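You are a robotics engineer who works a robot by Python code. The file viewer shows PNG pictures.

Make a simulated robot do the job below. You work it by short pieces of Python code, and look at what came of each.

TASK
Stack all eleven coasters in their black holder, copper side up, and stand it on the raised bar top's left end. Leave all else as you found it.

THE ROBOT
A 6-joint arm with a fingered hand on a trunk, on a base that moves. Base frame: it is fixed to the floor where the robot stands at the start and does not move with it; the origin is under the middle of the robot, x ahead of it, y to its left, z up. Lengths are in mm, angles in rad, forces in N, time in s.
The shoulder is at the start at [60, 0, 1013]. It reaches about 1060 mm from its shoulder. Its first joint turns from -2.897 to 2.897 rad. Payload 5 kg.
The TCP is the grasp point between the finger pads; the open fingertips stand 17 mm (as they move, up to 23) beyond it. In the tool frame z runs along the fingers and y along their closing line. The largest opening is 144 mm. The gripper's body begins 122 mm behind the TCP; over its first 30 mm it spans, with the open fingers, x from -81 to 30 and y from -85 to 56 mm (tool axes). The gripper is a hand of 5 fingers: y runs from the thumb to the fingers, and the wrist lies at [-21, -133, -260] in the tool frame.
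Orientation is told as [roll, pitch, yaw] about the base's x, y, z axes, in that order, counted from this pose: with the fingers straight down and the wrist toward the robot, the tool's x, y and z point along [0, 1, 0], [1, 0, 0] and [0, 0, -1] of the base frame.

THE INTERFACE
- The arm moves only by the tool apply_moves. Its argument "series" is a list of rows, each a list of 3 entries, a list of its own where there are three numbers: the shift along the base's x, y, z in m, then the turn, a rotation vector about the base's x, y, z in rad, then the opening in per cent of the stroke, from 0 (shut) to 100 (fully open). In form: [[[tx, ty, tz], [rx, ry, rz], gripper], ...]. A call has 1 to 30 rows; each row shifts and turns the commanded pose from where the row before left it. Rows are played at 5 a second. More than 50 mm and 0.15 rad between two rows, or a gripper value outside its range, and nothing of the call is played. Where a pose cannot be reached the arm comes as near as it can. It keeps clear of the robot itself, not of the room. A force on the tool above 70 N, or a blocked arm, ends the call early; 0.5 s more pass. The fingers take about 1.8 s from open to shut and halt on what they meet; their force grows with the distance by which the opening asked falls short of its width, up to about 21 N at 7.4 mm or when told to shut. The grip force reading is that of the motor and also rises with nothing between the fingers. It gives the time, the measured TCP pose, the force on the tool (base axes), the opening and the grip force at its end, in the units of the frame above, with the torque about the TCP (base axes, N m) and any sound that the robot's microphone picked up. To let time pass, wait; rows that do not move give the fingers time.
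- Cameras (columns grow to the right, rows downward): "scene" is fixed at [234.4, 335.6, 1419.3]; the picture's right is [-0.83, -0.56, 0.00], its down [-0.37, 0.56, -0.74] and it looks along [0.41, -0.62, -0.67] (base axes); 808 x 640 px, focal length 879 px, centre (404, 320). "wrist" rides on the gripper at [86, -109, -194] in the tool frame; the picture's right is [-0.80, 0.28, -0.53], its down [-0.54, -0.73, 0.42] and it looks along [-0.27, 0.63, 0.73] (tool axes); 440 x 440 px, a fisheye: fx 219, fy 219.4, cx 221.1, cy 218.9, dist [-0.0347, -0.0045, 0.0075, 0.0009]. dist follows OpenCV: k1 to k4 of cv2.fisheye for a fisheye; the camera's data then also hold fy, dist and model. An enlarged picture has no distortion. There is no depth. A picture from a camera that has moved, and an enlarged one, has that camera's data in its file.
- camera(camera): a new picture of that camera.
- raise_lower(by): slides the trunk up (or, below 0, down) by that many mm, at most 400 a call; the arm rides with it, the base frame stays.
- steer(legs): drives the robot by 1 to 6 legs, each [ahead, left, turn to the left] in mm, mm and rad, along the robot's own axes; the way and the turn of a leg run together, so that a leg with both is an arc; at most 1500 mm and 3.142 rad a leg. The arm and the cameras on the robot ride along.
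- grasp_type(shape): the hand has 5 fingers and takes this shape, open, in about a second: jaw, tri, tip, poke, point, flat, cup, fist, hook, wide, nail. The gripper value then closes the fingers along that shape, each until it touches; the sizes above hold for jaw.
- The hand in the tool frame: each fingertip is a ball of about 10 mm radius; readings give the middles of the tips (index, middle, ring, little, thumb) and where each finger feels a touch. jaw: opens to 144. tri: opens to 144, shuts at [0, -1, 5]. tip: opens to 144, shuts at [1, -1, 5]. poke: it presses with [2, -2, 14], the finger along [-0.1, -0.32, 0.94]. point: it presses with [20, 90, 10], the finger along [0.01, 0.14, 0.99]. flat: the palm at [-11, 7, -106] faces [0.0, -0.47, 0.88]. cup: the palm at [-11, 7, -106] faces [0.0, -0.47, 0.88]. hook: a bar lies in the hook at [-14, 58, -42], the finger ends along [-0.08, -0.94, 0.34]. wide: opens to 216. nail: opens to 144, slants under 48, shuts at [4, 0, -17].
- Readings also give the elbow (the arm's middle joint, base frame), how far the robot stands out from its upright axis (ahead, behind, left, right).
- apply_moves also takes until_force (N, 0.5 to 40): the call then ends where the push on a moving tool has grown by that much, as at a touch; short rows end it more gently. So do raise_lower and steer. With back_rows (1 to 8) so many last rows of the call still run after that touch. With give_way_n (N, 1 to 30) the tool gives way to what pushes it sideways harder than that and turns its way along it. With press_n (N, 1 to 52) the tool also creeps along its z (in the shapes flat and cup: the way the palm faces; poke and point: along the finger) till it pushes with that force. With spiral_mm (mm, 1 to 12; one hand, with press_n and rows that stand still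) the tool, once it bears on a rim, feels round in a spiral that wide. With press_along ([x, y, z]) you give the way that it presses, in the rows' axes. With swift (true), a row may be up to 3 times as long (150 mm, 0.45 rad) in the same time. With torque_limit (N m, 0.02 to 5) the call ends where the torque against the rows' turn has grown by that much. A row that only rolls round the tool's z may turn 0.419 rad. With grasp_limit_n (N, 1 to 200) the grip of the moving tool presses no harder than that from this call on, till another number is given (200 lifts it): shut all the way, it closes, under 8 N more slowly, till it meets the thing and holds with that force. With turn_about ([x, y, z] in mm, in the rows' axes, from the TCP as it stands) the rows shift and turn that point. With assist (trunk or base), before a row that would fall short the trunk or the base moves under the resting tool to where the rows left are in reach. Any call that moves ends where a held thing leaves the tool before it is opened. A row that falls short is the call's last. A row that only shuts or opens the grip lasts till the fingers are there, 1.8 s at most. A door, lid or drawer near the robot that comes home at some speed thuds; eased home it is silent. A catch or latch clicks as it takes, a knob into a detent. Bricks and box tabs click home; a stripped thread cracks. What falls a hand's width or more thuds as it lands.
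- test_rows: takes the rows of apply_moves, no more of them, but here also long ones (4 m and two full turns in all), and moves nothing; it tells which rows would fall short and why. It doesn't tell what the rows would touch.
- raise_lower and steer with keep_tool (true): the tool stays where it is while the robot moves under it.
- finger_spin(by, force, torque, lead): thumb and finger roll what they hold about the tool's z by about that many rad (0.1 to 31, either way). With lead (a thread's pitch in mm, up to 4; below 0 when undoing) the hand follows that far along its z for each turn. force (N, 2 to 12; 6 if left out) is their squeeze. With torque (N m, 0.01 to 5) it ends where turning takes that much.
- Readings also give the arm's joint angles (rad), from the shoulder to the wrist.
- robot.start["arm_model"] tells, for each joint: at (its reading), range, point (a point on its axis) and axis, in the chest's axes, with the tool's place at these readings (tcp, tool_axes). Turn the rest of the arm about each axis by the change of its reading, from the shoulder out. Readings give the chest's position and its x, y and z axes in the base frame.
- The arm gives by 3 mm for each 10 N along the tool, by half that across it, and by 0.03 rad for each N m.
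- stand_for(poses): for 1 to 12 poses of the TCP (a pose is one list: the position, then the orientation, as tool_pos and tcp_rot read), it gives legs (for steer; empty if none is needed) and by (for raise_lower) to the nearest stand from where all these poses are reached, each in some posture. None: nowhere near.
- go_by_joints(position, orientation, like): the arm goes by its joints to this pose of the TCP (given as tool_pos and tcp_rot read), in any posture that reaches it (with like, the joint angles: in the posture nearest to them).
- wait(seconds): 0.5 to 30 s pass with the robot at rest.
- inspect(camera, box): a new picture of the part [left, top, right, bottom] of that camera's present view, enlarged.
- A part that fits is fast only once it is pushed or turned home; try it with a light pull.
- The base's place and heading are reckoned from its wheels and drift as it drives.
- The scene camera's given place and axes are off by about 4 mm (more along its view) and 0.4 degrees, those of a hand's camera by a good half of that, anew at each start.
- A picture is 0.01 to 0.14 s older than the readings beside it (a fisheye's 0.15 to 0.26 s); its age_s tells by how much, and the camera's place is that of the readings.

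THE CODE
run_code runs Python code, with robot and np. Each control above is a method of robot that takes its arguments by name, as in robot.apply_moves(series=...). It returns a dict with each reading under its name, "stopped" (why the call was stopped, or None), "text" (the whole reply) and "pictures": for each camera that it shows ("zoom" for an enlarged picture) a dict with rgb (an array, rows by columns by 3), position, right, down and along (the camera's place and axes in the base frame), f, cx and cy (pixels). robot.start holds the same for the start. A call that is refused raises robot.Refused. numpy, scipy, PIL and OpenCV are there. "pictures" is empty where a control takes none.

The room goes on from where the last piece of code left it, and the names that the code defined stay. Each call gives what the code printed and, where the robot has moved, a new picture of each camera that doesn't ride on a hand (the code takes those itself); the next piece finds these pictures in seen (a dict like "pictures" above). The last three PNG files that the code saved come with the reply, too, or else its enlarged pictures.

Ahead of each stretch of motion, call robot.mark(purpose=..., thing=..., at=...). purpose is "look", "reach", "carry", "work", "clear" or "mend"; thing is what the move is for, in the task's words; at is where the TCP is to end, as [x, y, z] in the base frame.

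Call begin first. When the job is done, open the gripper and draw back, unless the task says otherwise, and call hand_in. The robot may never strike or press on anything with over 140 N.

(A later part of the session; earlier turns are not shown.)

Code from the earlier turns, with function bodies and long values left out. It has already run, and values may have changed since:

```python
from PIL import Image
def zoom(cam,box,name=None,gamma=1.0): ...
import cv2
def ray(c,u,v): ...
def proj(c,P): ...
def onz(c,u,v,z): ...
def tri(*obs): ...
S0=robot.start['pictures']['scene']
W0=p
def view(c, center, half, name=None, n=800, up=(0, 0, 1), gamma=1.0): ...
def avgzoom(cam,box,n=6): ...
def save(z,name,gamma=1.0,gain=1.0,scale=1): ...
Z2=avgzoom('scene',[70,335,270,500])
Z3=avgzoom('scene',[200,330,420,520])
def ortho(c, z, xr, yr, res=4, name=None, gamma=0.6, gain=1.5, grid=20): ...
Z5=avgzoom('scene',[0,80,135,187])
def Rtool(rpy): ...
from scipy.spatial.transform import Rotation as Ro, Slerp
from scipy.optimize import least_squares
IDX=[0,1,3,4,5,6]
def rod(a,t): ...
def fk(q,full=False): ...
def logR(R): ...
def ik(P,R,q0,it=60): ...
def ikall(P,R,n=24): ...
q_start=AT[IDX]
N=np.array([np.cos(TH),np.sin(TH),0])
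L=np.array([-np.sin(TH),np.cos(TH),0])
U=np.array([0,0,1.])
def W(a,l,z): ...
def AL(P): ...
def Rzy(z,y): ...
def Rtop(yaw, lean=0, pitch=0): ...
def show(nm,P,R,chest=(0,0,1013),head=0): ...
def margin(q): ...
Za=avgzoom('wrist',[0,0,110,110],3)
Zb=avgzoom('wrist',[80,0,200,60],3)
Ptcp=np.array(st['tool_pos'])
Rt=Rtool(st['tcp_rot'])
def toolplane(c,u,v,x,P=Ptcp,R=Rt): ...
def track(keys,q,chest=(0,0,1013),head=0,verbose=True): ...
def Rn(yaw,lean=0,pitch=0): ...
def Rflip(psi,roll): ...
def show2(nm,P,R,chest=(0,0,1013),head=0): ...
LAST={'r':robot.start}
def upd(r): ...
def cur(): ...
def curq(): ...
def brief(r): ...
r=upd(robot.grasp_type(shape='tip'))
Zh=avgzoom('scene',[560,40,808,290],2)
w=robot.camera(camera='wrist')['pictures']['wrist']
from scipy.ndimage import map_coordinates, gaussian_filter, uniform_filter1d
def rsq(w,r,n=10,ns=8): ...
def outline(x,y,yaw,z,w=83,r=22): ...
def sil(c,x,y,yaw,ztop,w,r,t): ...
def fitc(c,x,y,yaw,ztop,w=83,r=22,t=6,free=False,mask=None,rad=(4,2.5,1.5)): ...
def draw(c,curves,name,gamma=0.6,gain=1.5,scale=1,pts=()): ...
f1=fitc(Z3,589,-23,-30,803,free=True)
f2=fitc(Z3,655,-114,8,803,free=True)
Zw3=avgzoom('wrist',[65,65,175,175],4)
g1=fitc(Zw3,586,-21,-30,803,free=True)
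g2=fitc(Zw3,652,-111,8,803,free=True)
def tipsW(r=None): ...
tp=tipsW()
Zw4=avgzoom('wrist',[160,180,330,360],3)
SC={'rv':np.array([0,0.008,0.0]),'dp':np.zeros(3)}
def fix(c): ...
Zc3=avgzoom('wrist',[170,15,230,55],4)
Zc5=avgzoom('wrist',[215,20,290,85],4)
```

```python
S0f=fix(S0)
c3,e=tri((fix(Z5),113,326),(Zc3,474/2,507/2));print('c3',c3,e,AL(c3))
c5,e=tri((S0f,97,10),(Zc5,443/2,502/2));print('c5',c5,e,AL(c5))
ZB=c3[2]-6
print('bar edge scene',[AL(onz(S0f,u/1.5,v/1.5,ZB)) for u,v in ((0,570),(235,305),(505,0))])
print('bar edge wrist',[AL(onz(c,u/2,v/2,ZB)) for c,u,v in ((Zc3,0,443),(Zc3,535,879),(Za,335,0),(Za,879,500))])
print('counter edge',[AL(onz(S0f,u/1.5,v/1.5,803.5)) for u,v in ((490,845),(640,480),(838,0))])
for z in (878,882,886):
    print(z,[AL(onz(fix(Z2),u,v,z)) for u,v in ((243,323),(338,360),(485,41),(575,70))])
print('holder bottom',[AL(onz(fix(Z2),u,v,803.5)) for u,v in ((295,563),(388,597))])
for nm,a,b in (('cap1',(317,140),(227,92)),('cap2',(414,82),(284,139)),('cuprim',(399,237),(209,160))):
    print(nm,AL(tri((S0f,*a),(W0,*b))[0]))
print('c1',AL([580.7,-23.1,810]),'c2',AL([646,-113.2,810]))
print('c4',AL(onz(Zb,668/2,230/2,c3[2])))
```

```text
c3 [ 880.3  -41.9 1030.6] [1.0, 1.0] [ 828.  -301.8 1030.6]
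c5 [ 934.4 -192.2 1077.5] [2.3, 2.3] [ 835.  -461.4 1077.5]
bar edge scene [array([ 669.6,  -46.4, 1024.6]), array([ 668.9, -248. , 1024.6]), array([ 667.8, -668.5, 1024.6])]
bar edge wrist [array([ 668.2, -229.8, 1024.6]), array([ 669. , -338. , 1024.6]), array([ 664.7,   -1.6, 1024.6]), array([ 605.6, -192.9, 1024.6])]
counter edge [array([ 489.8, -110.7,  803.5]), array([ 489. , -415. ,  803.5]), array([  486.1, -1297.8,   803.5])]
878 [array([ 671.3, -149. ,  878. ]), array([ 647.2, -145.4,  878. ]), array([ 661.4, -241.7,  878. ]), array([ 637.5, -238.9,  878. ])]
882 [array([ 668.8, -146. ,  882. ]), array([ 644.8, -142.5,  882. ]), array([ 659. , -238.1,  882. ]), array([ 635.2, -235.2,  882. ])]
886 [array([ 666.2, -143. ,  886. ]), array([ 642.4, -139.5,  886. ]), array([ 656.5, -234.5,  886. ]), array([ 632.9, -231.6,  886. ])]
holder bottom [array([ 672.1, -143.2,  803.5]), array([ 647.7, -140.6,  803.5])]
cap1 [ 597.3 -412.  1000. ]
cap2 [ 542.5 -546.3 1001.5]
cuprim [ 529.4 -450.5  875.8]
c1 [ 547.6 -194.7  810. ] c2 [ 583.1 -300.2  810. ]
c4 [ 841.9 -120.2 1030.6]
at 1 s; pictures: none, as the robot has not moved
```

```python
ZC=803.5;ZB=1024.6;AC=489;AB=669
ENV={}
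ENV['counter']=('box',(AC,-1500,0),(1100,1500,ZC))
ENV['bar']=('box',(AB,-1500,ZB-31),(1100,1500,ZB))
ENV['bottle1']=('cyl',(597,-412),33,ZC,940);ENV['bottle1n']=('cyl',(597,-412),22,940,1005)
ENV['bottle2']=('cyl',(542,-546),33,ZC,1005);ENV['cup']=('cyl',(529,-450),39,ZC,878)
ENV['holder']=('rsq',(650.5,-188.7),-6,46.5,26,ZC,884)
ENV['cloth']=('box',(510,-45,ZC),(650,300,ZC+25))
ENV['tray']=('box',(765,-545,ZB),(1050,-365,1072));ENV['mach']=('box',(900,-545,ZB),(1060,-365,1400));ENV['mhead']=('box',(775,-545,1240),(1060,-365,1400))
ENV['drink']=('cyl',(965,-254),45,ZB,1150);ENV['cups']=('cyl',(960,-55),60,ZB,1350)
def sdf(e,P):
    if e[0]=='box':
        lo,hi=np.array(e[1]),np.array(e[2]);q=np.maximum(lo-P,P-hi)
    elif e[0]=='cyl':
        q=np.c_[np.linalg.norm(P[:,:2]-e[1],axis=1)-e[2],np.maximum(e[3]-P[:,2],P[:,2]-e[4])]
    elif e[0]=='rsq':
        d=np.abs((P[:,:2]-e[1])@rod(U,np.radians(e[2]))[:2,:2])-(e[3]-e[4])
        q=np.c_[np.linalg.norm(np.maximum(d,0),axis=1)+np.minimum(d.max(1),0)-e[4],np.maximum(e[5]-P[:,2],P[:,2]-e[6])]
    return np.linalg.norm(np.maximum(q,0),axis=1)+np.minimum(q.max(1),0)
def hand(w):
    it=np.array([0,w/2+7,8]);tt=np.array([0,-w/2-11,7])
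    s=[('itip',it,9.5),('iDIP',it*[1,1,0]+[2,-6+(140-w)*0.16,-12],10),('iPIP',[5,64-(140-w)*0.03,-45],11.5),('iMCP',[12,47,-108],14),('iprox',[9,55,-76],11.5),
       ('ttip',tt,11),('tIP',tt*[1,1,0]+[2,8-(140-w)*0.16,-22],13),('tMCP',[5,-58+(140-w)*0.06,-65],17),('tmeta',[8,-48,-100],24),('tbase',[10,-36,-133],22),
       ('mPIP',[-13,42,-50],12),('mDIP',[-13,12,-44],11),('rPIP',[-38,34,-55],12),('rDIP',[-37,6,-52],11),('lPIP',[-60,26,-68],11),('lDIP',[-55,4,-66],10),
       ('cam',[86,-109,-194],24),('wrist',[-21,-90,-200],46),('wrist2',[-21,-133,-260],46)]
    for x in (10,-14,-38,-62):
        s.append(('knuck',[x,42,-112],17));s.append(('palm',[x*0.95-1,5,-132],21));s.append(('palm',[x*0.8-4,-35,-155],24))
    return [a[0] for a in s],np.array([a[1] for a in s],float),np.array([a[2] for a in s],float)
B2C=np.stack([N,L,U],1)
FR={'off':np.zeros(3),'R':np.eye(3)}
def chestpose(r=None):
    r=r or LAST['r'];return np.array(r['chest position'],float),np.array(r['chest axes'],float).T
def clear(P,R,w,q=None,skip=()):
    nm,c,rr=hand(w);X=P+c@R.T
    if q is not None:
        cp,cR=chestpose();pts=fk(q,True)[2]@cR.T+cp
        ex=[pts[4]+(pts[2]-pts[4])*s for s in np.linspace(0,1,7)]
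        X=np.r_[X,ex];rr=np.r_[rr,[48]*7];nm=nm+['arm']*7
    X=X@B2C;out={}
    for k,e in ENV.items():
        if k in skip: continue
        d=sdf(e,X)-rr;i=d.argmin();out[k]=(round(float(d[i]),1),nm[i])
    return out
CMD={'g':100.}
def plan(keys,v=42,w=0.135,smooth=2.0,ease=True,start=None):
    P0_,R0_=start or cur();g0=CMD['g']
    Ps=[P0_];Rs=[R0_];gs=[g0];sub=20
    for k in keys:
        P,R,g=k[:3];P=np.array(P,float);vv=k[3] if len(k)>3 else v
        g=gs[-1] if g is None else g
        Pa,Ra,ga=Ps[-1],Rs[-1],gs[-1];rv=logR(R@Ra.T)
        n=max(1,int(np.ceil(sub*max(np.linalg.norm(P-Pa)/vv,np.linalg.norm(rv)/w,abs(g-ga)/12))))
        for s in np.arange(1,n+1)/n:
            Ps.append(Pa+(P-Pa)*s);Rs.append(Ro.from_rotvec(rv*s).as_matrix()@Ra);gs.append(ga+(g-ga)*s)
    Q=Ro.from_matrix(np.array(Rs)).as_quat()
    for i in range(1,len(Q)):
        if Q[i]@Q[i-1]<0:Q[i]*=-1
    X=np.c_[Ps,Q,gs];m=max(1,int(smooth*sub))
    X=np.r_[np.repeat(X[:1],m-1,0),X,np.repeat(X[-1:],m-1,0)]
    X=np.stack([np.convolve(X[:,j],np.ones(m)/m,'valid') for j in range(8)],1)
    nr=int(np.ceil((len(X)-1)/sub));idx=np.round(np.linspace(0,len(X)-1,nr+1)).astype(int);X=X[idx]
    return [(x[:3],Ro.from_quat(x[3:7]).as_matrix(),float(x[7])) for x in X]
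def torows(tr):
    return [[((b[0]-a[0])/1000).tolist(),logR(b[1]@a[1].T).tolist(),float(np.clip(b[2],0,100))] for a,b in zip(tr[:-1],tr[1:])]
def check(tr,skip=(),wd=None,q=None,test=True):
    q=curq() if q is None else q;cp,cR=chestpose();worst={};bad=[];mj=0;m6=9;mm=9
    for i,(P,R,g) in enumerate(tr):
        qn,ok=ik(cR.T@(P-cp),cR.T@R,q,30);mj=max(mj,np.abs(qn-q).max());q=qn;m6=min(m6,abs(q[4]));mm=min(mm,margin(q))
        if not ok:bad.append(i)
        for k,d in clear(P,R,wd or g*1.44,q,skip).items():
            if k not in worst or d[0]<worst[k][0]:worst[k]=d+(i,)
    print('rows',len(tr)-1,'bad',bad,'q_end',q.round(2),'maxstep %.2f min|q6| %.2f margin %.2f'%(mj,m6,mm))
    print(' clear',{k:d for k,d in sorted(worst.items(),key=lambda a:a[1][0]) if d[0]<45})
    if test and len(tr)<=31: print(' test:',robot.test_rows(series=torows(tr))['text'][:600])
    return q
def run(tr,show=True,**kw):
    rows=torows(tr)
    for i in range(0,len(rows),30):
        r=upd(robot.apply_moves(series=rows[i:i+30],**kw));CMD['g']=rows[i:i+30][-1][2]
        if r['stopped']:break
    P,R=cur()
    if show:
        brief(r);print('  err',(P-tr[-1][0]).round(1),logR(R@tr[-1][1].T).round(3))
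    return r
Rc1=Rtop(-32.3,-14)
Pc1=np.array([580.7,-23.1,ZC+11])
tr=plan([(Pc1-Rc1@[0,-2,8]+[0,0,88],Rc1,70)]);q=check(tr)
tr2=plan([(Pc1-Rc1@[0,-2,8],Rc1,67)],start=tr[-1][:2],v=20);tr2=[(a,b,67) for a,b,c in tr2];check(tr2,q=q,test=False)
```

```text
rows 11 bad [] q_end [ 0.07 -0.08  2.28 -0.51  0.33  0.86] maxstep 0.46 min|q6| 0.32 margin 0.23
 clear {'holder': (23.5, 'itip', 11)}
 test: every row is in reach
fingertips at the last pose, as now bent (base frame): [[648.0, -65.0, 905.0], [564.0, -46.0, 966.0], [546.0, -64.0, 971.0], [535.0, -79.0, 977.0], [513.0, 19.0, 907.0]]
rows 7 bad [] q_end [ 0.07  0.1   2.35 -1.49  0.13  1.96] maxstep 0.29 min|q6| 0.13 margin 0.21
 clear {'counter': (1.0, 'ttip', 7), 'holder': (18.0, 'itip', 2)}
at 1 s; pictures: scene
```

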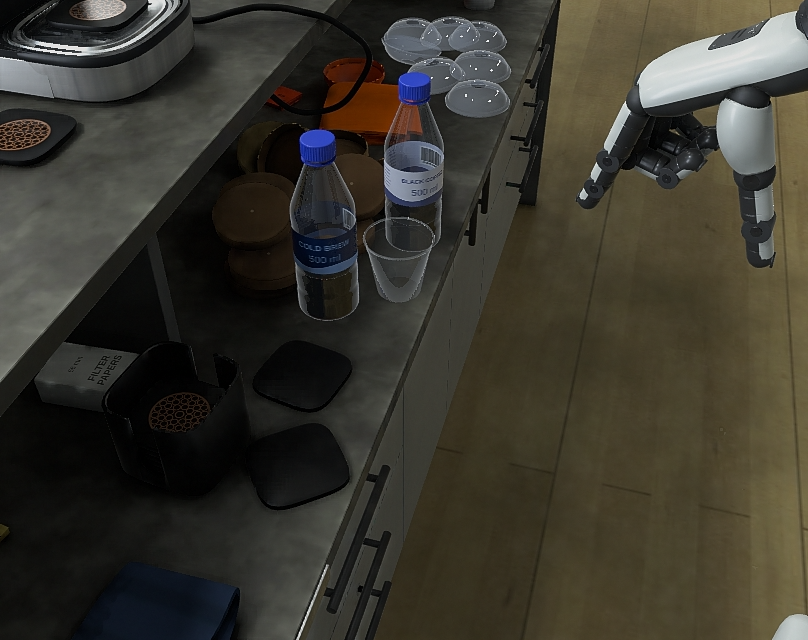

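```python
ls=-150
def seq(lean,psiA=0,psiB=0):
    return [('c1 above',Pc1+[0,0,96],Rtop(-32.3,lean)),('c1',Pc1+[0,0,8],Rtop(-32.3,lean)),('up',W(540,-190,900),Rtop(-40,lean)),('up2',W(580,ls,1080),Rn(-90,lean)),('edge',W(680,ls,1045),Rn(-90,lean)),
  ('lift',W(640,ls,1080),Rn(-90,lean-15)),('pre',W(590,ls,1040),Rflip(psiA,0)),('A',W(650,ls,1028),Rflip(psiA,0)),('A2',W(630,ls,1070),Rflip(psiA,0)),('roll1',W(620,ls,1080),Rflip((psiA+psiB)/2,90)),('B2',W(630,ls,1060),Rflip(psiB,180)),('B',W(650,ls,1028),Rflip(psiB,180)),('back',W(610,ls,1035),Rflip(psiB,180)),('mid',W(620,ls,1100),Rn(-90,-45)),('top',W(680,ls,1045),Rn(-90,-10)),('ins',W(560,-180,865),Rn(-75,-10))]
for ch in (1013,930):
    print('chest',ch)
    track(seq(-8),q_start,(0,0,ch))
def testkeys(keys):
    P0_,R0_=cur();rows=[]
    for nm,P,R in keys:
        rows.append([((P-P0_)/1000).tolist(),logR(R@R0_.T).tolist(),50]);P0_,R0_=P,R
    print(robot.test_rows(series=rows)['text'])
testkeys(seq(-8)[:13])
```

```text
chest 1013
c1 above       ok  [ 0.   -0.06  2.24 -0.73  0.47  0.99] margin 0.24 min|q6| 0.39 step 0.31
c1             ok  [ 0.    0.11  2.31 -1.26  0.29  1.64] margin 0.25 min|q6| 0.29 step 0.28
up             ok  [-0.06 -0.05  2.26 -0.93  0.56  1.29] margin 0.26 min|q6| 0.37 step 0.17
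up2            ok  [-0.3   0.04  1.7  -1.14  1.58  1.29] margin 0.36 min|q6| 0.70 step 0.15
edge           ok  [-0.3   0.34  1.41 -1.13  1.57  1.3 ] margin 0.93 min|q6| 1.57 step 0.08
lift           ok  [-0.3   0.04  1.76 -1.1   1.28  1.63] margin 0.81 min|q6| 1.28 step 0.13
pre            BAD [-0.5   0.45  2.57 -2.86  2.86  2.09] margin 0.00 min|q6| 0.98 step 0.31
A              BAD [-0.49  0.49  2.57 -2.86  2.86  2.01] margin 0.00 min|q6| 2.86 step 0.02
A2             BAD [-0.49  0.39  2.57 -2.86  2.86  2.07] margin 0.00 min|q6| 2.86 step 0.05
roll1          BAD [-0.27 -0.09  2.57 -2.72  1.21  3.  ] margin 0.00 min|q6| 1.21 step 0.28
B2             BAD [ 0.04 -0.23  2.33  1.    0.36  1.77] margin 0.00 min|q6| 0.06 step 0.83
B              ok  [ 0.02 -0.12  2.32  1.31  0.3   1.48] margin 0.24 min|q6| 0.30 step 0.17
back           ok  [ 0.06 -0.25  2.41  1.21  0.35  1.55] margin 0.15 min|q6| 0.32 step 0.06
mid            ok  [-0.3  -0.21  2.12 -1.28  0.9   2.23] margin 0.18 min|q6| 0.32 step 0.24
top            ok  [-0.3   0.31  1.45 -1.12  1.52  1.35] margin 0.53 min|q6| 0.96 step 0.14
ins            ok  [-0.18  0.1   2.2  -1.16  0.77  1.77] margin 0.37 min|q6| 0.77 step 0.12
chest 930
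c1 above       ok  [ 0.   -0.16  2.12 -0.59  0.69  0.71] margin 0.31 min|q6| 0.59 step 0.26
c1             ok  [ 0.   -0.05  2.24 -0.75  0.45  1.01] margin 0.32 min|q6| 0.45 step 0.13
up             ok  [-0.05 -0.16  2.15 -0.77  0.76  0.97] margin 0.35 min|q6| 0.56 step 0.10
up2            ok  [-0.3   0.05  1.49 -1.21  1.8   1.08] margin 0.49 min|q6| 0.90 step 0.16
edge           ok  [-0.3   0.34  1.2  -1.2   1.79  1.08] margin 1.08 min|q6| 1.78 step 0.08
lift           ok  [-0.3   0.03  1.56 -1.11  1.46  1.42] margin 1.00 min|q6| 1.46 step 0.13
pre            BAD [-0.49  0.25  2.57 -2.86  2.86  2.15] margin 0.00 min|q6| 0.94 step 0.31
A              BAD [-0.48  0.31  2.57 -2.86  2.85  2.08] margin 0.00 min|q6| 2.85 step 0.03
A2             BAD [-0.38  0.17  2.57 -2.86  2.66  2.23] margin 0.00 min|q6| 2.66 step 0.10
roll1          BAD [-0.28 -0.27  2.49 -2.51  1.    3.  ] margin 0.00 min|q6| 1.00 step 0.22
B2             BAD [ 0.04 -0.31  2.19  0.52  0.53  2.19] margin 0.00 min|q6| 0.31 step 0.34
B              ok  [ 0.02 -0.23  2.2   0.66  0.43  2.1 ] margin 0.37 min|q6| 0.43 step 0.07
back           ok  [ 0.06 -0.35  2.28  0.63  0.49  2.08] margin 0.29 min|q6| 0.46 step 0.06
mid            ok  [-0.3  -0.25  1.95 -1.17  1.04  1.96] margin 0.31 min|q6| 0.51 step 0.15
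top            ok  [-0.3   0.32  1.25 -1.18  1.73  1.14] margin 0.70 min|q6| 1.12 step 0.12
ins            ok  [-0.18 -0.02  2.11 -1.03  0.93  1.48] margin 0.46 min|q6| 0.93 step 0.14
would fall short: row 7, 8, 9, 10, 11, 12, 13 (row 7: joint 3, 4 at its end (1 is at the shoulder); short by 29.0 mm and 0.82 rad; another posture of the arm reaches the last pose; with assist the robot looks for a place from which the rows are in reach)
fingertips at the last pose, as now bent (base frame): [[633.0, 40.0, 959.0], [566.0, 33.0, 1040.0], [549.0, 52.0, 1045.0], [534.0, 64.0, 1047.0], [631.0, 40.0, 1118.0]]
at 1 s; pictures: scene
```

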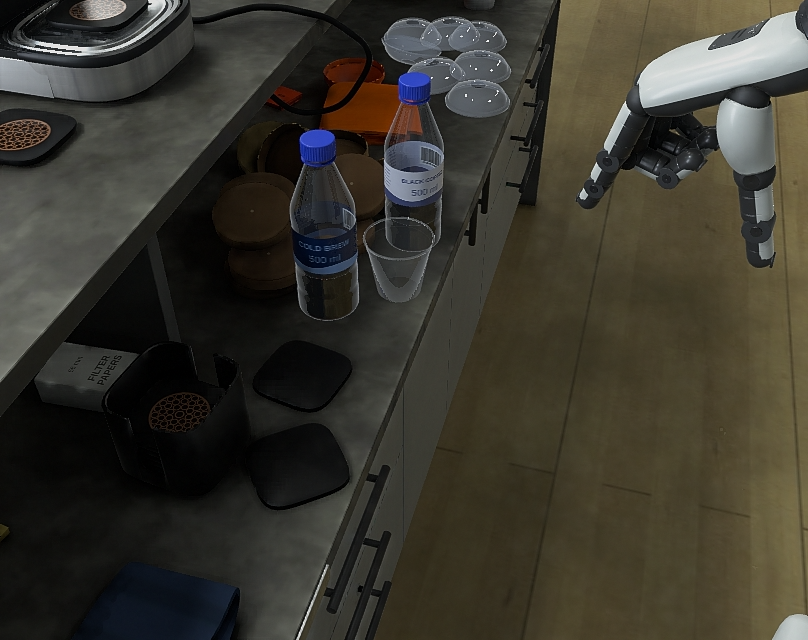

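```python
Rc1=Rtop(-32.3,-8)
tr=plan([(Pc1-Rc1@[0,-2,8]+[-6,0,80],Rc1,90),(Pc1-Rc1@[0,-2,8]+[0,0,35],Rc1,70,25)]);q=check(tr)
robot.mark(purpose='reach',thing='black-side-up coaster next to the holder',at=(Pc1-Rc1@[0,-2,8]).round().tolist())
r=run(tr)
w=robot.camera(camera='wrist')['pictures']['wrist'];save(w,'w.png',0.7,1,2)
```

```text
rows 13 bad [] q_end [ 0.01  0.04  2.29 -0.97  0.34  1.31] maxstep 0.46 min|q6| 0.34 margin 0.22
 clear {'holder': (17.9, 'itip', 13), 'counter': (36.0, 'ttip', 13)}
 test: every row is in reach
fingertips at the last pose, as now bent (base frame): [[648.0, -64.0, 853.0], [567.0, -40.0, 916.0], [550.0, -58.0, 924.0], [539.0, -71.0, 932.0], [513.0, 20.0, 855.0]]
  stopped None
  clock 4.1
  tool_pos [585.3, -23.1, 857.4]
  tcp_rot [0.138, 0.0, -0.555]
  contact_force [-0.5, 0.0, 0.1]
  ft_torque [0.02, 0.0, 0.02]
  width 100.6
  finger_force 0.0
  fingertips [[-0.6, 58.9, 6.1], [-12.8, -4.7, -67.0], [-36.2, -10.2, -78.4], [-51.2, -11.2, -88.9], [-0.1, -61.0, 4.6]]
  joint angles [0.005, 0.045, 0.0, 2.283, -0.96, 0.335, 1.293]
  chest position [0.3, 0.9, 1012.5]
  joints allow a turn about the tool's z of [3.491, -0.175]
  AL [ 552.  -196.1  857.4]
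  err [ 3.5  2.  -0. ] [-0.001  0.001  0.009]
at 4 s; pictures: scene, w.png
```

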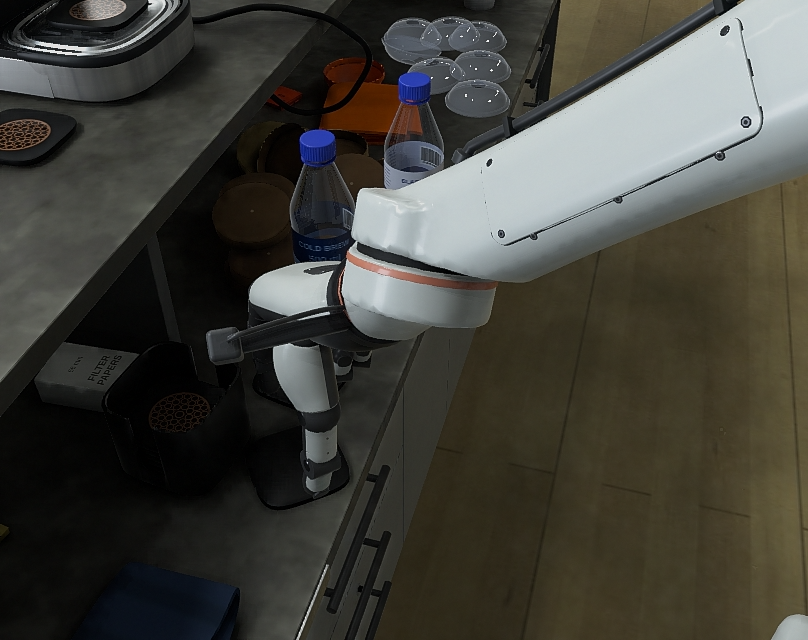

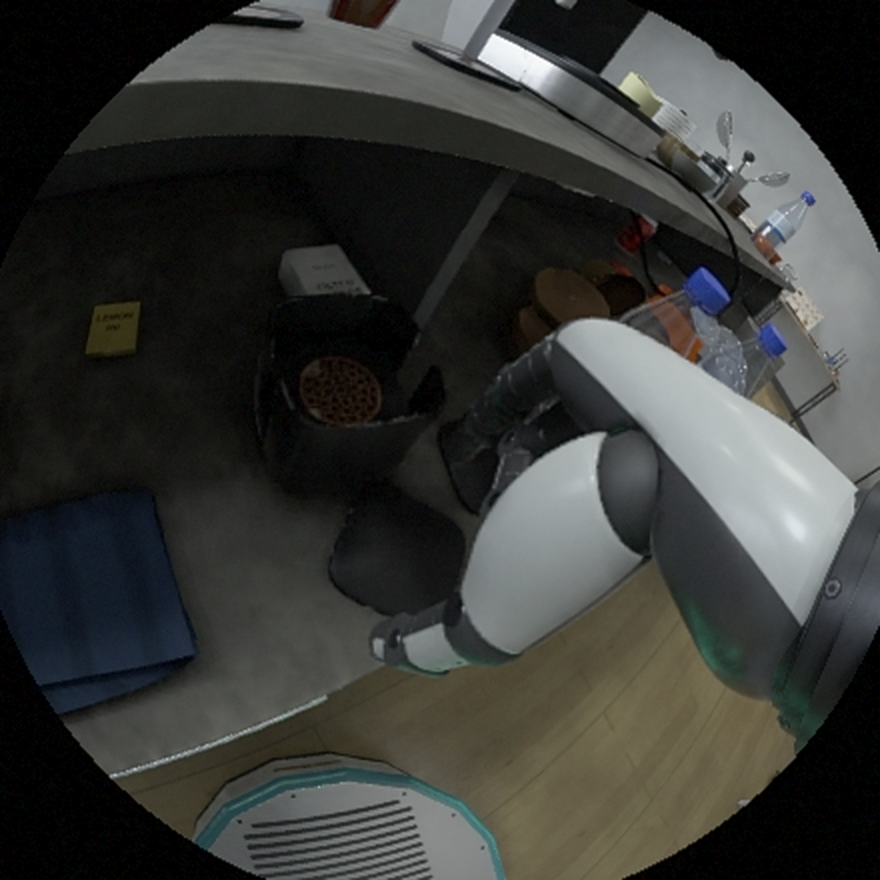

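```python
Zw=avgzoom('wrist',[145,215,275,345],4)
def mk(c,poly):
    from matplotlib.path import Path
    return lambda P,n: ~Path(poly).contains_points(proj(c,P))
f=fitc(Zw,580.7,-23.1,-32.3,810,80.5,21.5,free=False);print(f)
tp=tipsW()
draw(Zw,[sil(Zw,*f[0][:3],810,*f[0][3:],6)[0]],'z1.png',0.55,2,2,[(tp[0],9.5),(tp[4],11)])
Zw2=avgzoom('wrist',[115,135,235,255],4)
hx=W(650.5,-188.7,0)
draw(Zw2,[outline(hx[0],hx[1],11.3,884,92,26)[0],outline(hx[0],hx[1],11.3,845.5,80.5,21.5)[0]],'z2.png',0.5,3,2)
Zs=avgzoom('scene',[240,400,380,520],2);draw(fix(Zs),[sil(fix(Zs),*f[0][:3],810,*f[0][3:],6)[0]],'z3.png',0.7,1.3,1,[(tp[4],11)])
```

```text
(array([583.551, -21.169, -32.531,  80.5  ,  21.5  ]), 0.3657962865811182, 58)
at 4 s; pictures: z1.png, z2.png, z3.png
```

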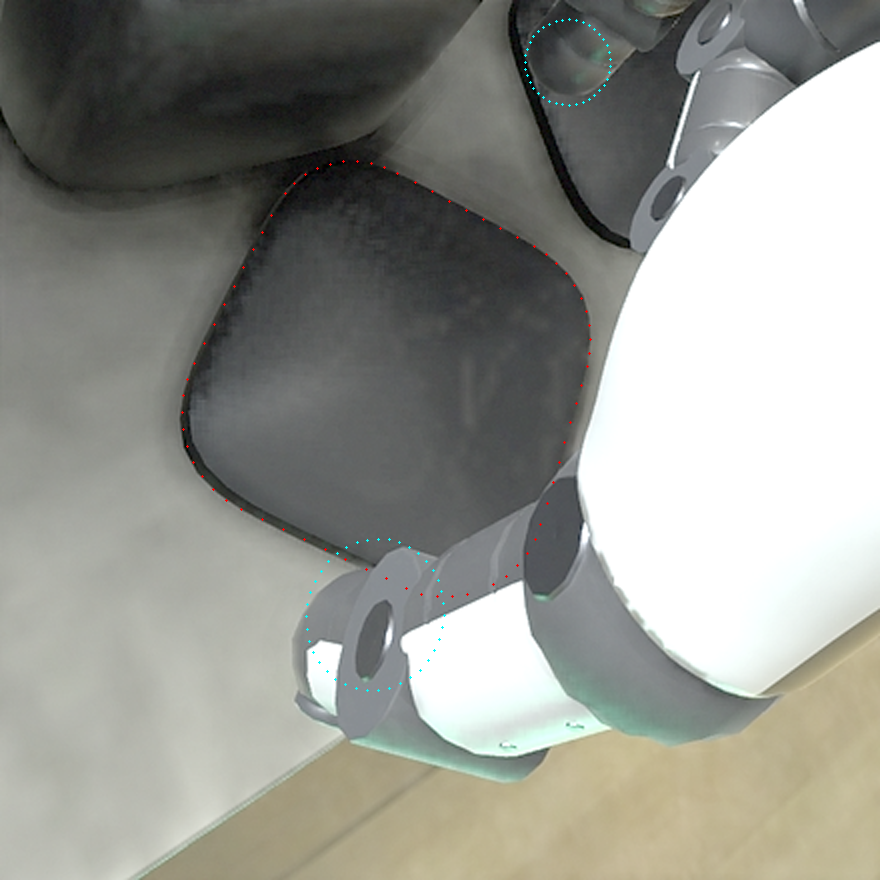

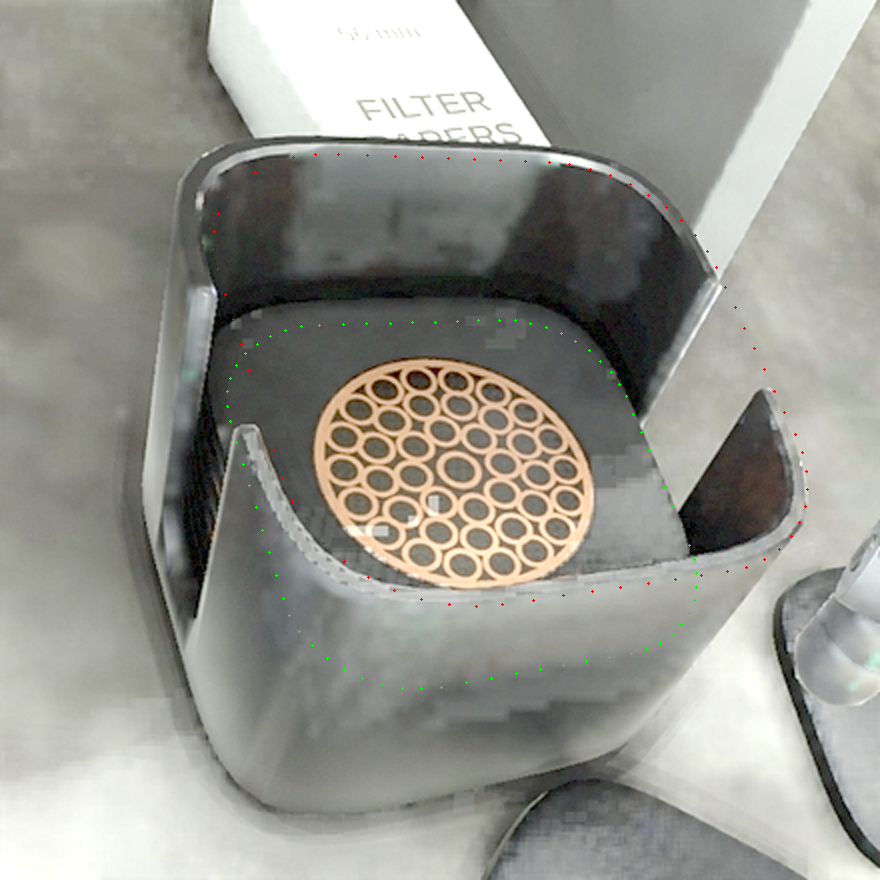

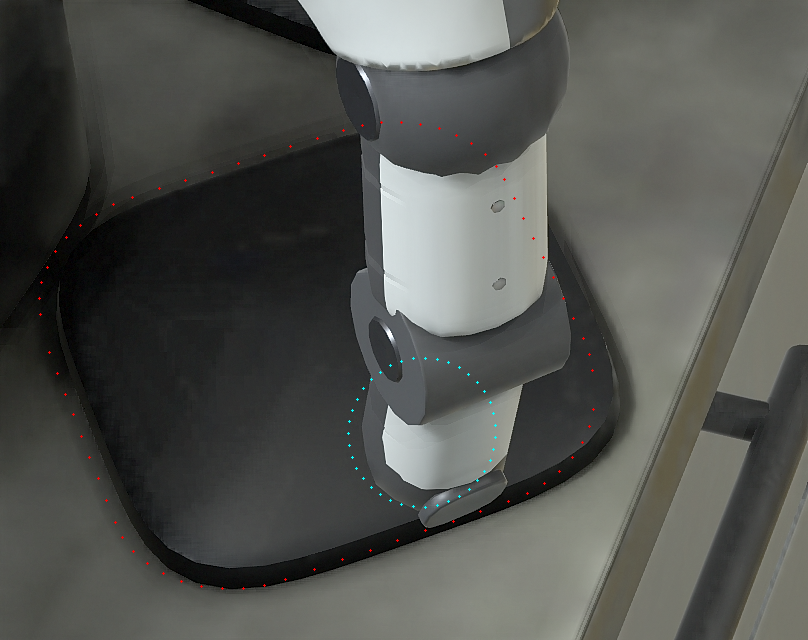

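```python
P,R=cur()
print('cam in tool now',R.T@(Zw['position']-P),R.T@Zw['along'],R.T@Zw['right'])
print('cam in tool w',R.T@(w['position']-P))
print('cam in tool start',Rt.T@(W0['position']-Ptcp),Rt.T@W0['along'],Rt.T@W0['right'])
cp,cR=chestpose();p_,r_=fk(curq());print('fk',cR@p_+cp,logR(cR@r_@R.T))
print(Zs['position'],Zs['along'])
print(robot.test_rows(series=[[[0,0,0],[0,0,0],70]])['text'])
print(tp)
print(r['text'])
```

```text
cam in tool now [  85.722 -109.49  -192.942] [-0.267  0.626  0.732] [-0.796  0.285 -0.534]
cam in tool w [  85.722 -109.49  -192.942]
cam in tool start [  86.69  -109.687 -194.2  ] [-0.266  0.627  0.732] [-0.795  0.286 -0.534]
fk [583.35  -22.214 855.867] [-0.     0.001  0.002]
[ 234.4  335.6 1419.3] [ 0.414 -0.618 -0.668]
every row is in reach
fingertips at the last pose, as now bent (base frame): [[633.0, -55.0, 852.0], [567.0, -41.0, 922.0], [550.0, -59.0, 931.0], [540.0, -71.0, 938.0], [531.0, 9.0, 854.0]]
[[635.488 -53.929 851.275]
 [569.768 -39.232 922.002]
 [552.054 -57.365 930.075]
 [542.614 -70.693 938.412]
 [533.737   9.497 852.83 ]]
clock: 4.1
tool_pos: [585.3, -23.1, 857.4]
tcp_rot: [0.138, 0.0, -0.555]
contact_force: [-0.5, 0.0, 0.1]
ft_torque: [0.02, 0.0, 0.02]
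width: 100.6
finger_force: 0.0
shape: tip
fingertips: [[-0.6, 58.9, 6.1], [-12.8, -4.7, -67.0], [-36.2, -10.2, -78.4], [-51.2, -11.2, -88.9], [-0.1, -61.0, 4.6]]
joint angles: [0.005, 0.045, 0.0, 2.283, -0.96, 0.335, 1.293]
elbow: [113.6, 0.9, 1364.6]
joints allow a turn about the tool's z of: [3.491, -0.175]
trunk travel left (down, up): [-422.0, 168.0]
robot x, y, heading: [-1.8, 0.8, -0.004]
stands out: [658.0, 319.0, 319.0, 319.0]
chest position: [0.3, 0.9, 1012.5]
chest axes: [[1.0, 0.0001, -0.0007], [-0.0001, 1.0, -0.0003], [0.0007, 0.0003, 1.0]]
at 4 s; pictures: scene
```

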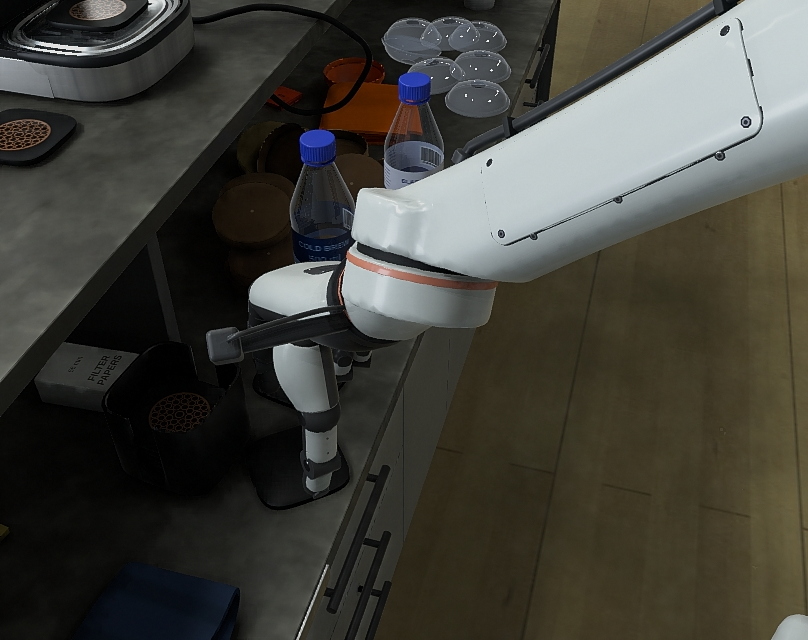

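```python
import re,json
def tips_test(rows):
    t=robot.test_rows(series=rows)['text']
    return np.array(json.loads(re.search(r'\(base frame\): (\[\[.*?\]\])',t).group(1)))
def tips_cmd(n=8):
    out=[]
    for i in range(n):
        d=np.ones(3)*(i+0.5)/n
        out.append(tips_test([[(d/1000).tolist(),[0,0,0],CMD['g']]])-d)
    return np.mean(out,0)
tc=tips_cmd();print(tc)
CMD['P'],CMD['R']=tr[-1][0].copy(),tr[-1][1].copy()
print((tc-CMD['P'])@CMD['R'])
print(np.array(r['fingertips']))
MP=np.array([86.2,-109.5,-193.7]);MR=np.stack([Rt.T@W0[k] for k in ('right','down','along')],1)
def wfix(c,P=None,R=None):
    c=dict(c);P=CMD['P'] if P is None else P;R=CMD['R'] if R is None else R
    c['position']=P+R@MP;c['right'],c['down'],c['along']=(R@MR).T;return c
Zt=avgzoom('wrist',[170,290,230,350],3);Zi=avgzoom('wrist',[205,190,265,250],3)
ft=np.array(r['fingertips'])
draw(wfix(Zt,np.zeros(3),np.eye(3)),[],'z1.png',0.7,1,2,[(ft[4],11)])
draw(wfix(Zi,np.zeros(3),np.eye(3)),[],'z2.png',0.5,2,2,[(ft[0],9.5)])
for z in (807,810,813): print(z,fitc(wfix(Zw),580.7,-23.1,-32.3,z,80.5,21.5,free=True))
```

```text
[[633.5   -55.125 851.75 ]
 [567.    -40.5   922.125]
 [549.75  -58.625 930.875]
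 [539.5   -71.25  937.625]
 [530.875   9.    853.625]]
[[  1.446  59.742   5.931]
 [-11.706  -4.282 -66.984]
 [-34.788  -9.178 -79.064]
 [-49.84  -11.096 -87.996]
 [  1.078 -61.268   3.986]]
[[ -0.6  58.9   6.1]
 [-12.8  -4.7 -67. ]
 [-36.2 -10.2 -78.4]
 [-51.2 -11.2 -88.9]
 [ -0.1 -61.    4.6]]
807 (array([581.443, -24.474, -32.976,  82.348,  22.578]), 0.295733570889988, 58)
810 (array([580.788, -23.172, -32.861,  81.295,  22.177]), 0.27869178799725003, 58)
813 (array([580.074, -21.941, -32.801,  80.323,  21.979]), 0.301760791658805, 58)
at 4 s; pictures: scene, z1.png, z2.png
```

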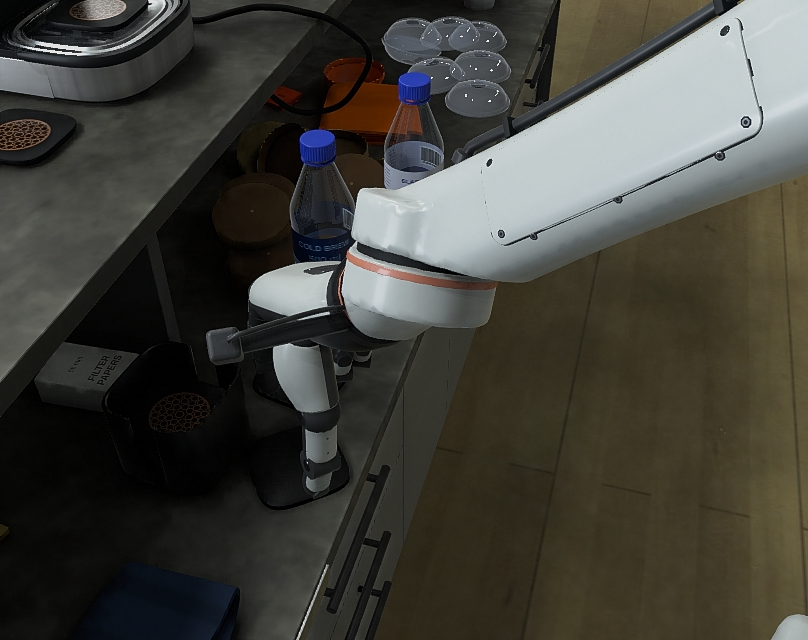

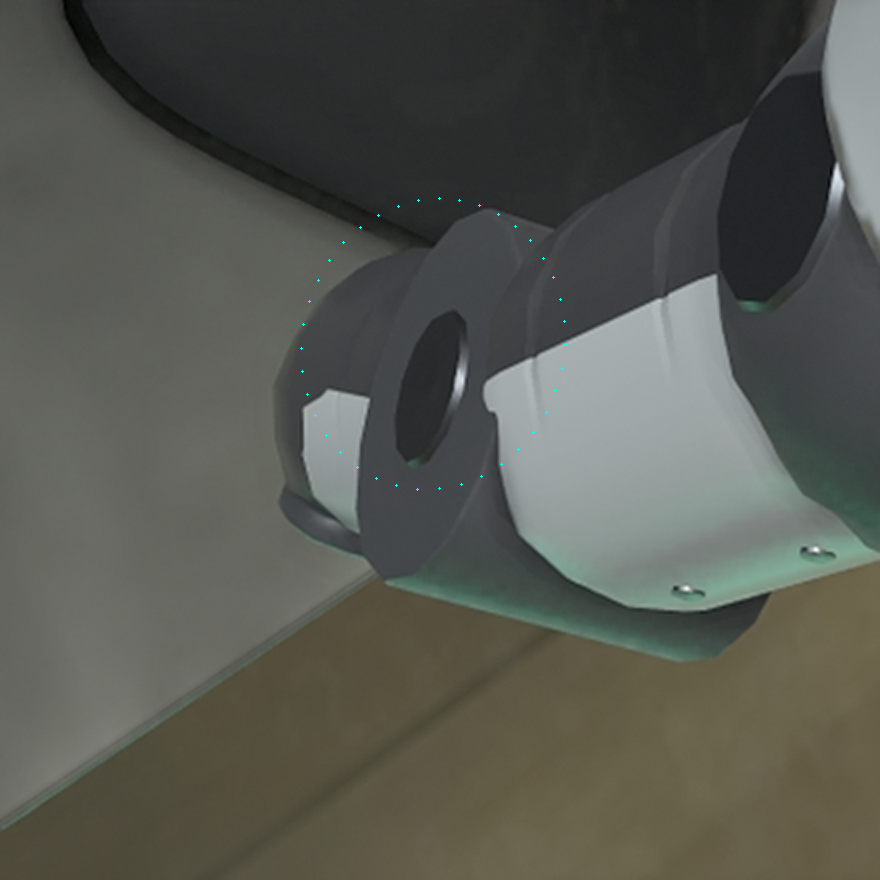

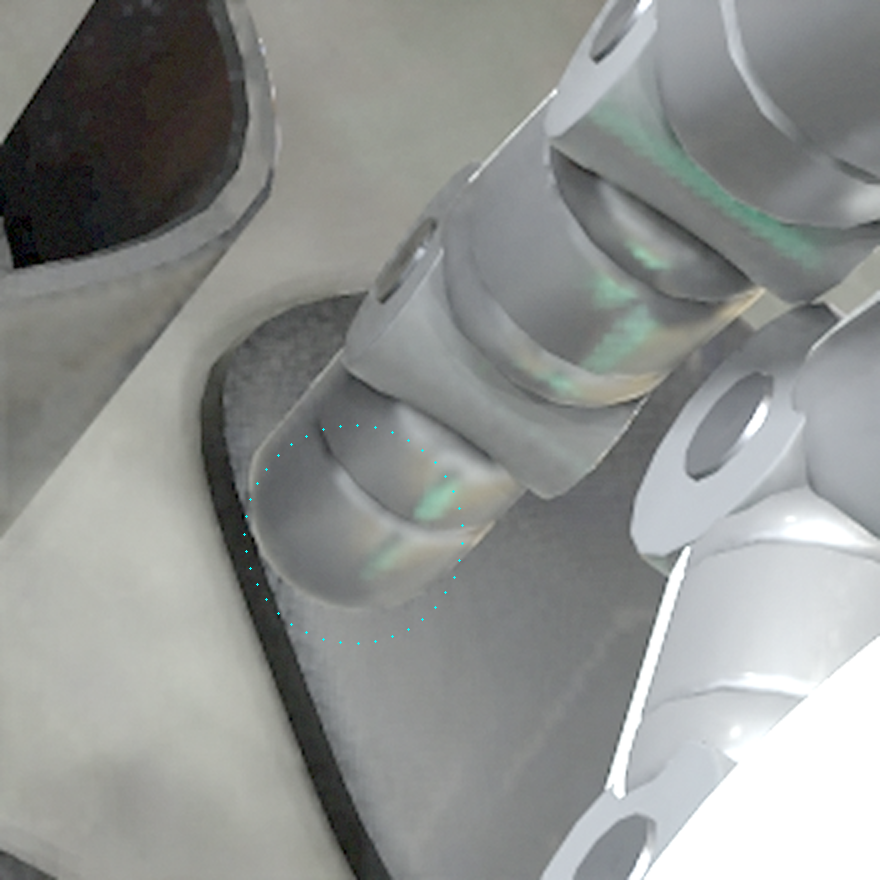

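```python
r=upd(robot.wait(seconds=0.5));brief(r)
Zt=avgzoom('wrist',[170,290,230,350],3);Zi=avgzoom('wrist',[205,190,265,250],3)
ft=np.array(r['fingertips'])
draw(wfix(Zt,np.zeros(3),np.eye(3)),[],'z1.png',0.7,1,1,[(ft[4],11)])
draw(wfix(Zi,np.zeros(3),np.eye(3)),[],'z2.png',0.5,2,1,[(ft[0],9.5)])
Zs=avgzoom('scene',[270,420,370,520],2);draw(fix(Zs),[],'z3.png',0.6,1.6,1,[(tc[4],11)])
print(Zt['f'],Zt['cx'],Zt['cy'],Zi['f'],Zi['cx'],Zi['cy'])
```

```text
stopped None
  clock 4.6
  tool_pos [583.8, -24.1, 856.5]
  tcp_rot [0.138, -0.001, -0.555]
  contact_force [-0.3, -0.4, 0.3]
  ft_torque [-0.01, 0.02, 0.01]
  width 101.0
  finger_force 0.0
  fingertips [[0.2, 60.8, 5.9], [-13.6, -5.5, -65.4], [-34.5, -9.7, -79.0], [-51.2, -11.2, -88.9], [0.5, -61.8, 3.9]]
  joint angles [0.005, 0.044, 0.0, 2.281, -0.96, 0.337, 1.293]
  chest position [0.3, 0.9, 1012.5]
  mean force [0.07, -0.12, 0.04]
  AL [ 550.2 -196.6  856.5]
1182.1 356.1 -399.4 1576.2 116.4 211.5
at 5 s; pictures: scene, z1.png, z2.png, z3.png
```

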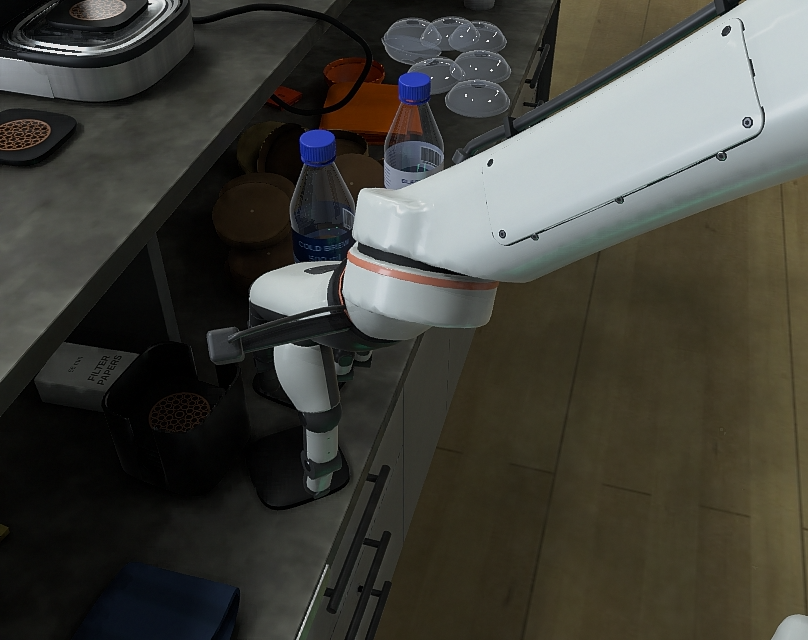

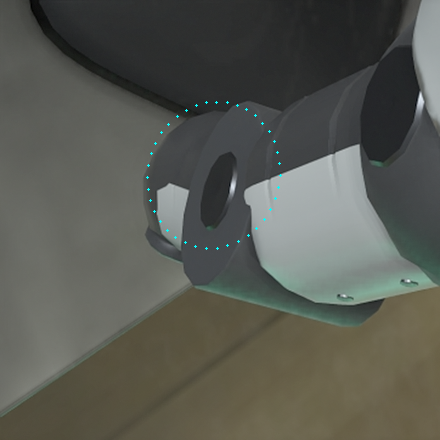

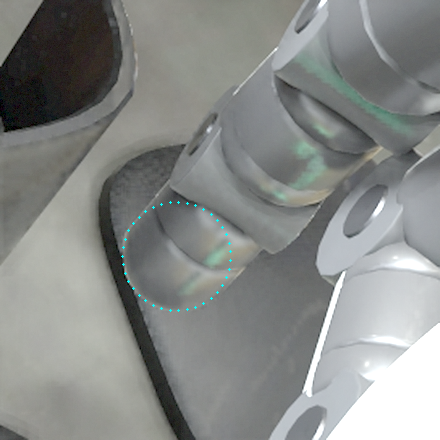

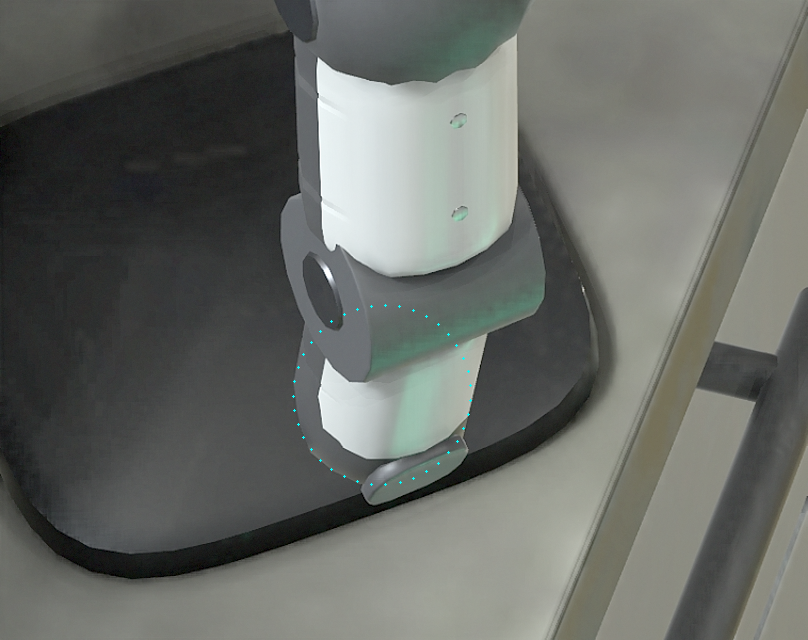

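```python
def sync(n=4,verbose=True):
    acc=[]
    for i in range(n):
        d=np.ones(3)*(i+0.5)/n;dd=(d/1000).tolist();g=CMD['g']
        a=tips_test([[dd,[0,0,0],g]])-d;b=tips_test([[dd,[0,0,np.pi],g]])-d;c=tips_test([[dd,[np.pi,0,0],g]])-d
        acc.append(np.r_[((a+b)/2).mean(0)[:2],((a+c)/2).mean(0)[2],a.ravel()])
    m=np.mean(acc,0);P=m[:3];T=m[3:].reshape(5,3)
    if verbose: print('sync: cmd',P.round(1),'was off by',(P-CMD['P']).round(1),'reading',LAST['r']['tool_pos'],'tips',((T-P)@CMD['R'])[[0,4]].round(1).tolist())
    CMD['P']=P;CMD['tips']=(T-P)@CMD['R'];return P
def cur(): return CMD['P'].copy(),CMD['R'].copy()
def meas():
    r=LAST['r'];return np.array(r['tool_pos'],float),Rtool(r['tcp_rot'])
def run(tr,show=True,hold=0,**kw):
    rows=torows(tr)+[[[0,0,0],[0,0,0],tr[-1][2]]]*hold
    for i in range(0,len(rows),30):
        r=upd(robot.apply_moves(series=rows[i:i+30],**kw));CMD['g']=rows[i:i+30][-1][2]
        if r['stopped']:break
    CMD['P'],CMD['R']=tr[-1][0].copy(),tr[-1][1].copy()
    if r['stopped']:
        Pm,Rm=meas()
        if np.linalg.norm(logR(Rm@CMD['R'].T))>0.02: CMD['R']=Rm
        sync(2)
    P,R=meas()
    if show:
        brief(r);print('  meas-cmd',(P-CMD['P']).round(1),logR(R@CMD['R'].T).round(3))
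    return r
sync()
Zw=avgzoom('wrist',[145,215,275,345],4)
for z in (807,810,813): print(z,fitc(wfix(Zw),580.7,-23.1,-32.3,z,80.5,21.5,free=True))
```

```text
sync: cmd [583.  -24.5 857.6] was off by [1.2 0.6 0.2] reading [583.8, -24.1, 856.5] tips [[0.2, 61.1, 6.0], [-0.2, -62.1, 3.9]]
807 (array([582.738, -23.732, -32.961,  82.642,  22.828]), 0.2440317649080933, 56)
810 (array([582.094, -22.426, -32.772,  81.637,  22.566]), 0.26161697283428953, 56)
813 (array([581.367, -21.16 , -32.909,  80.628,  22.222]), 0.26021400276559636, 56)
at 5 s; pictures: scene, 143_zoom.png, 144_zoom.png, 145_zoom.png
```

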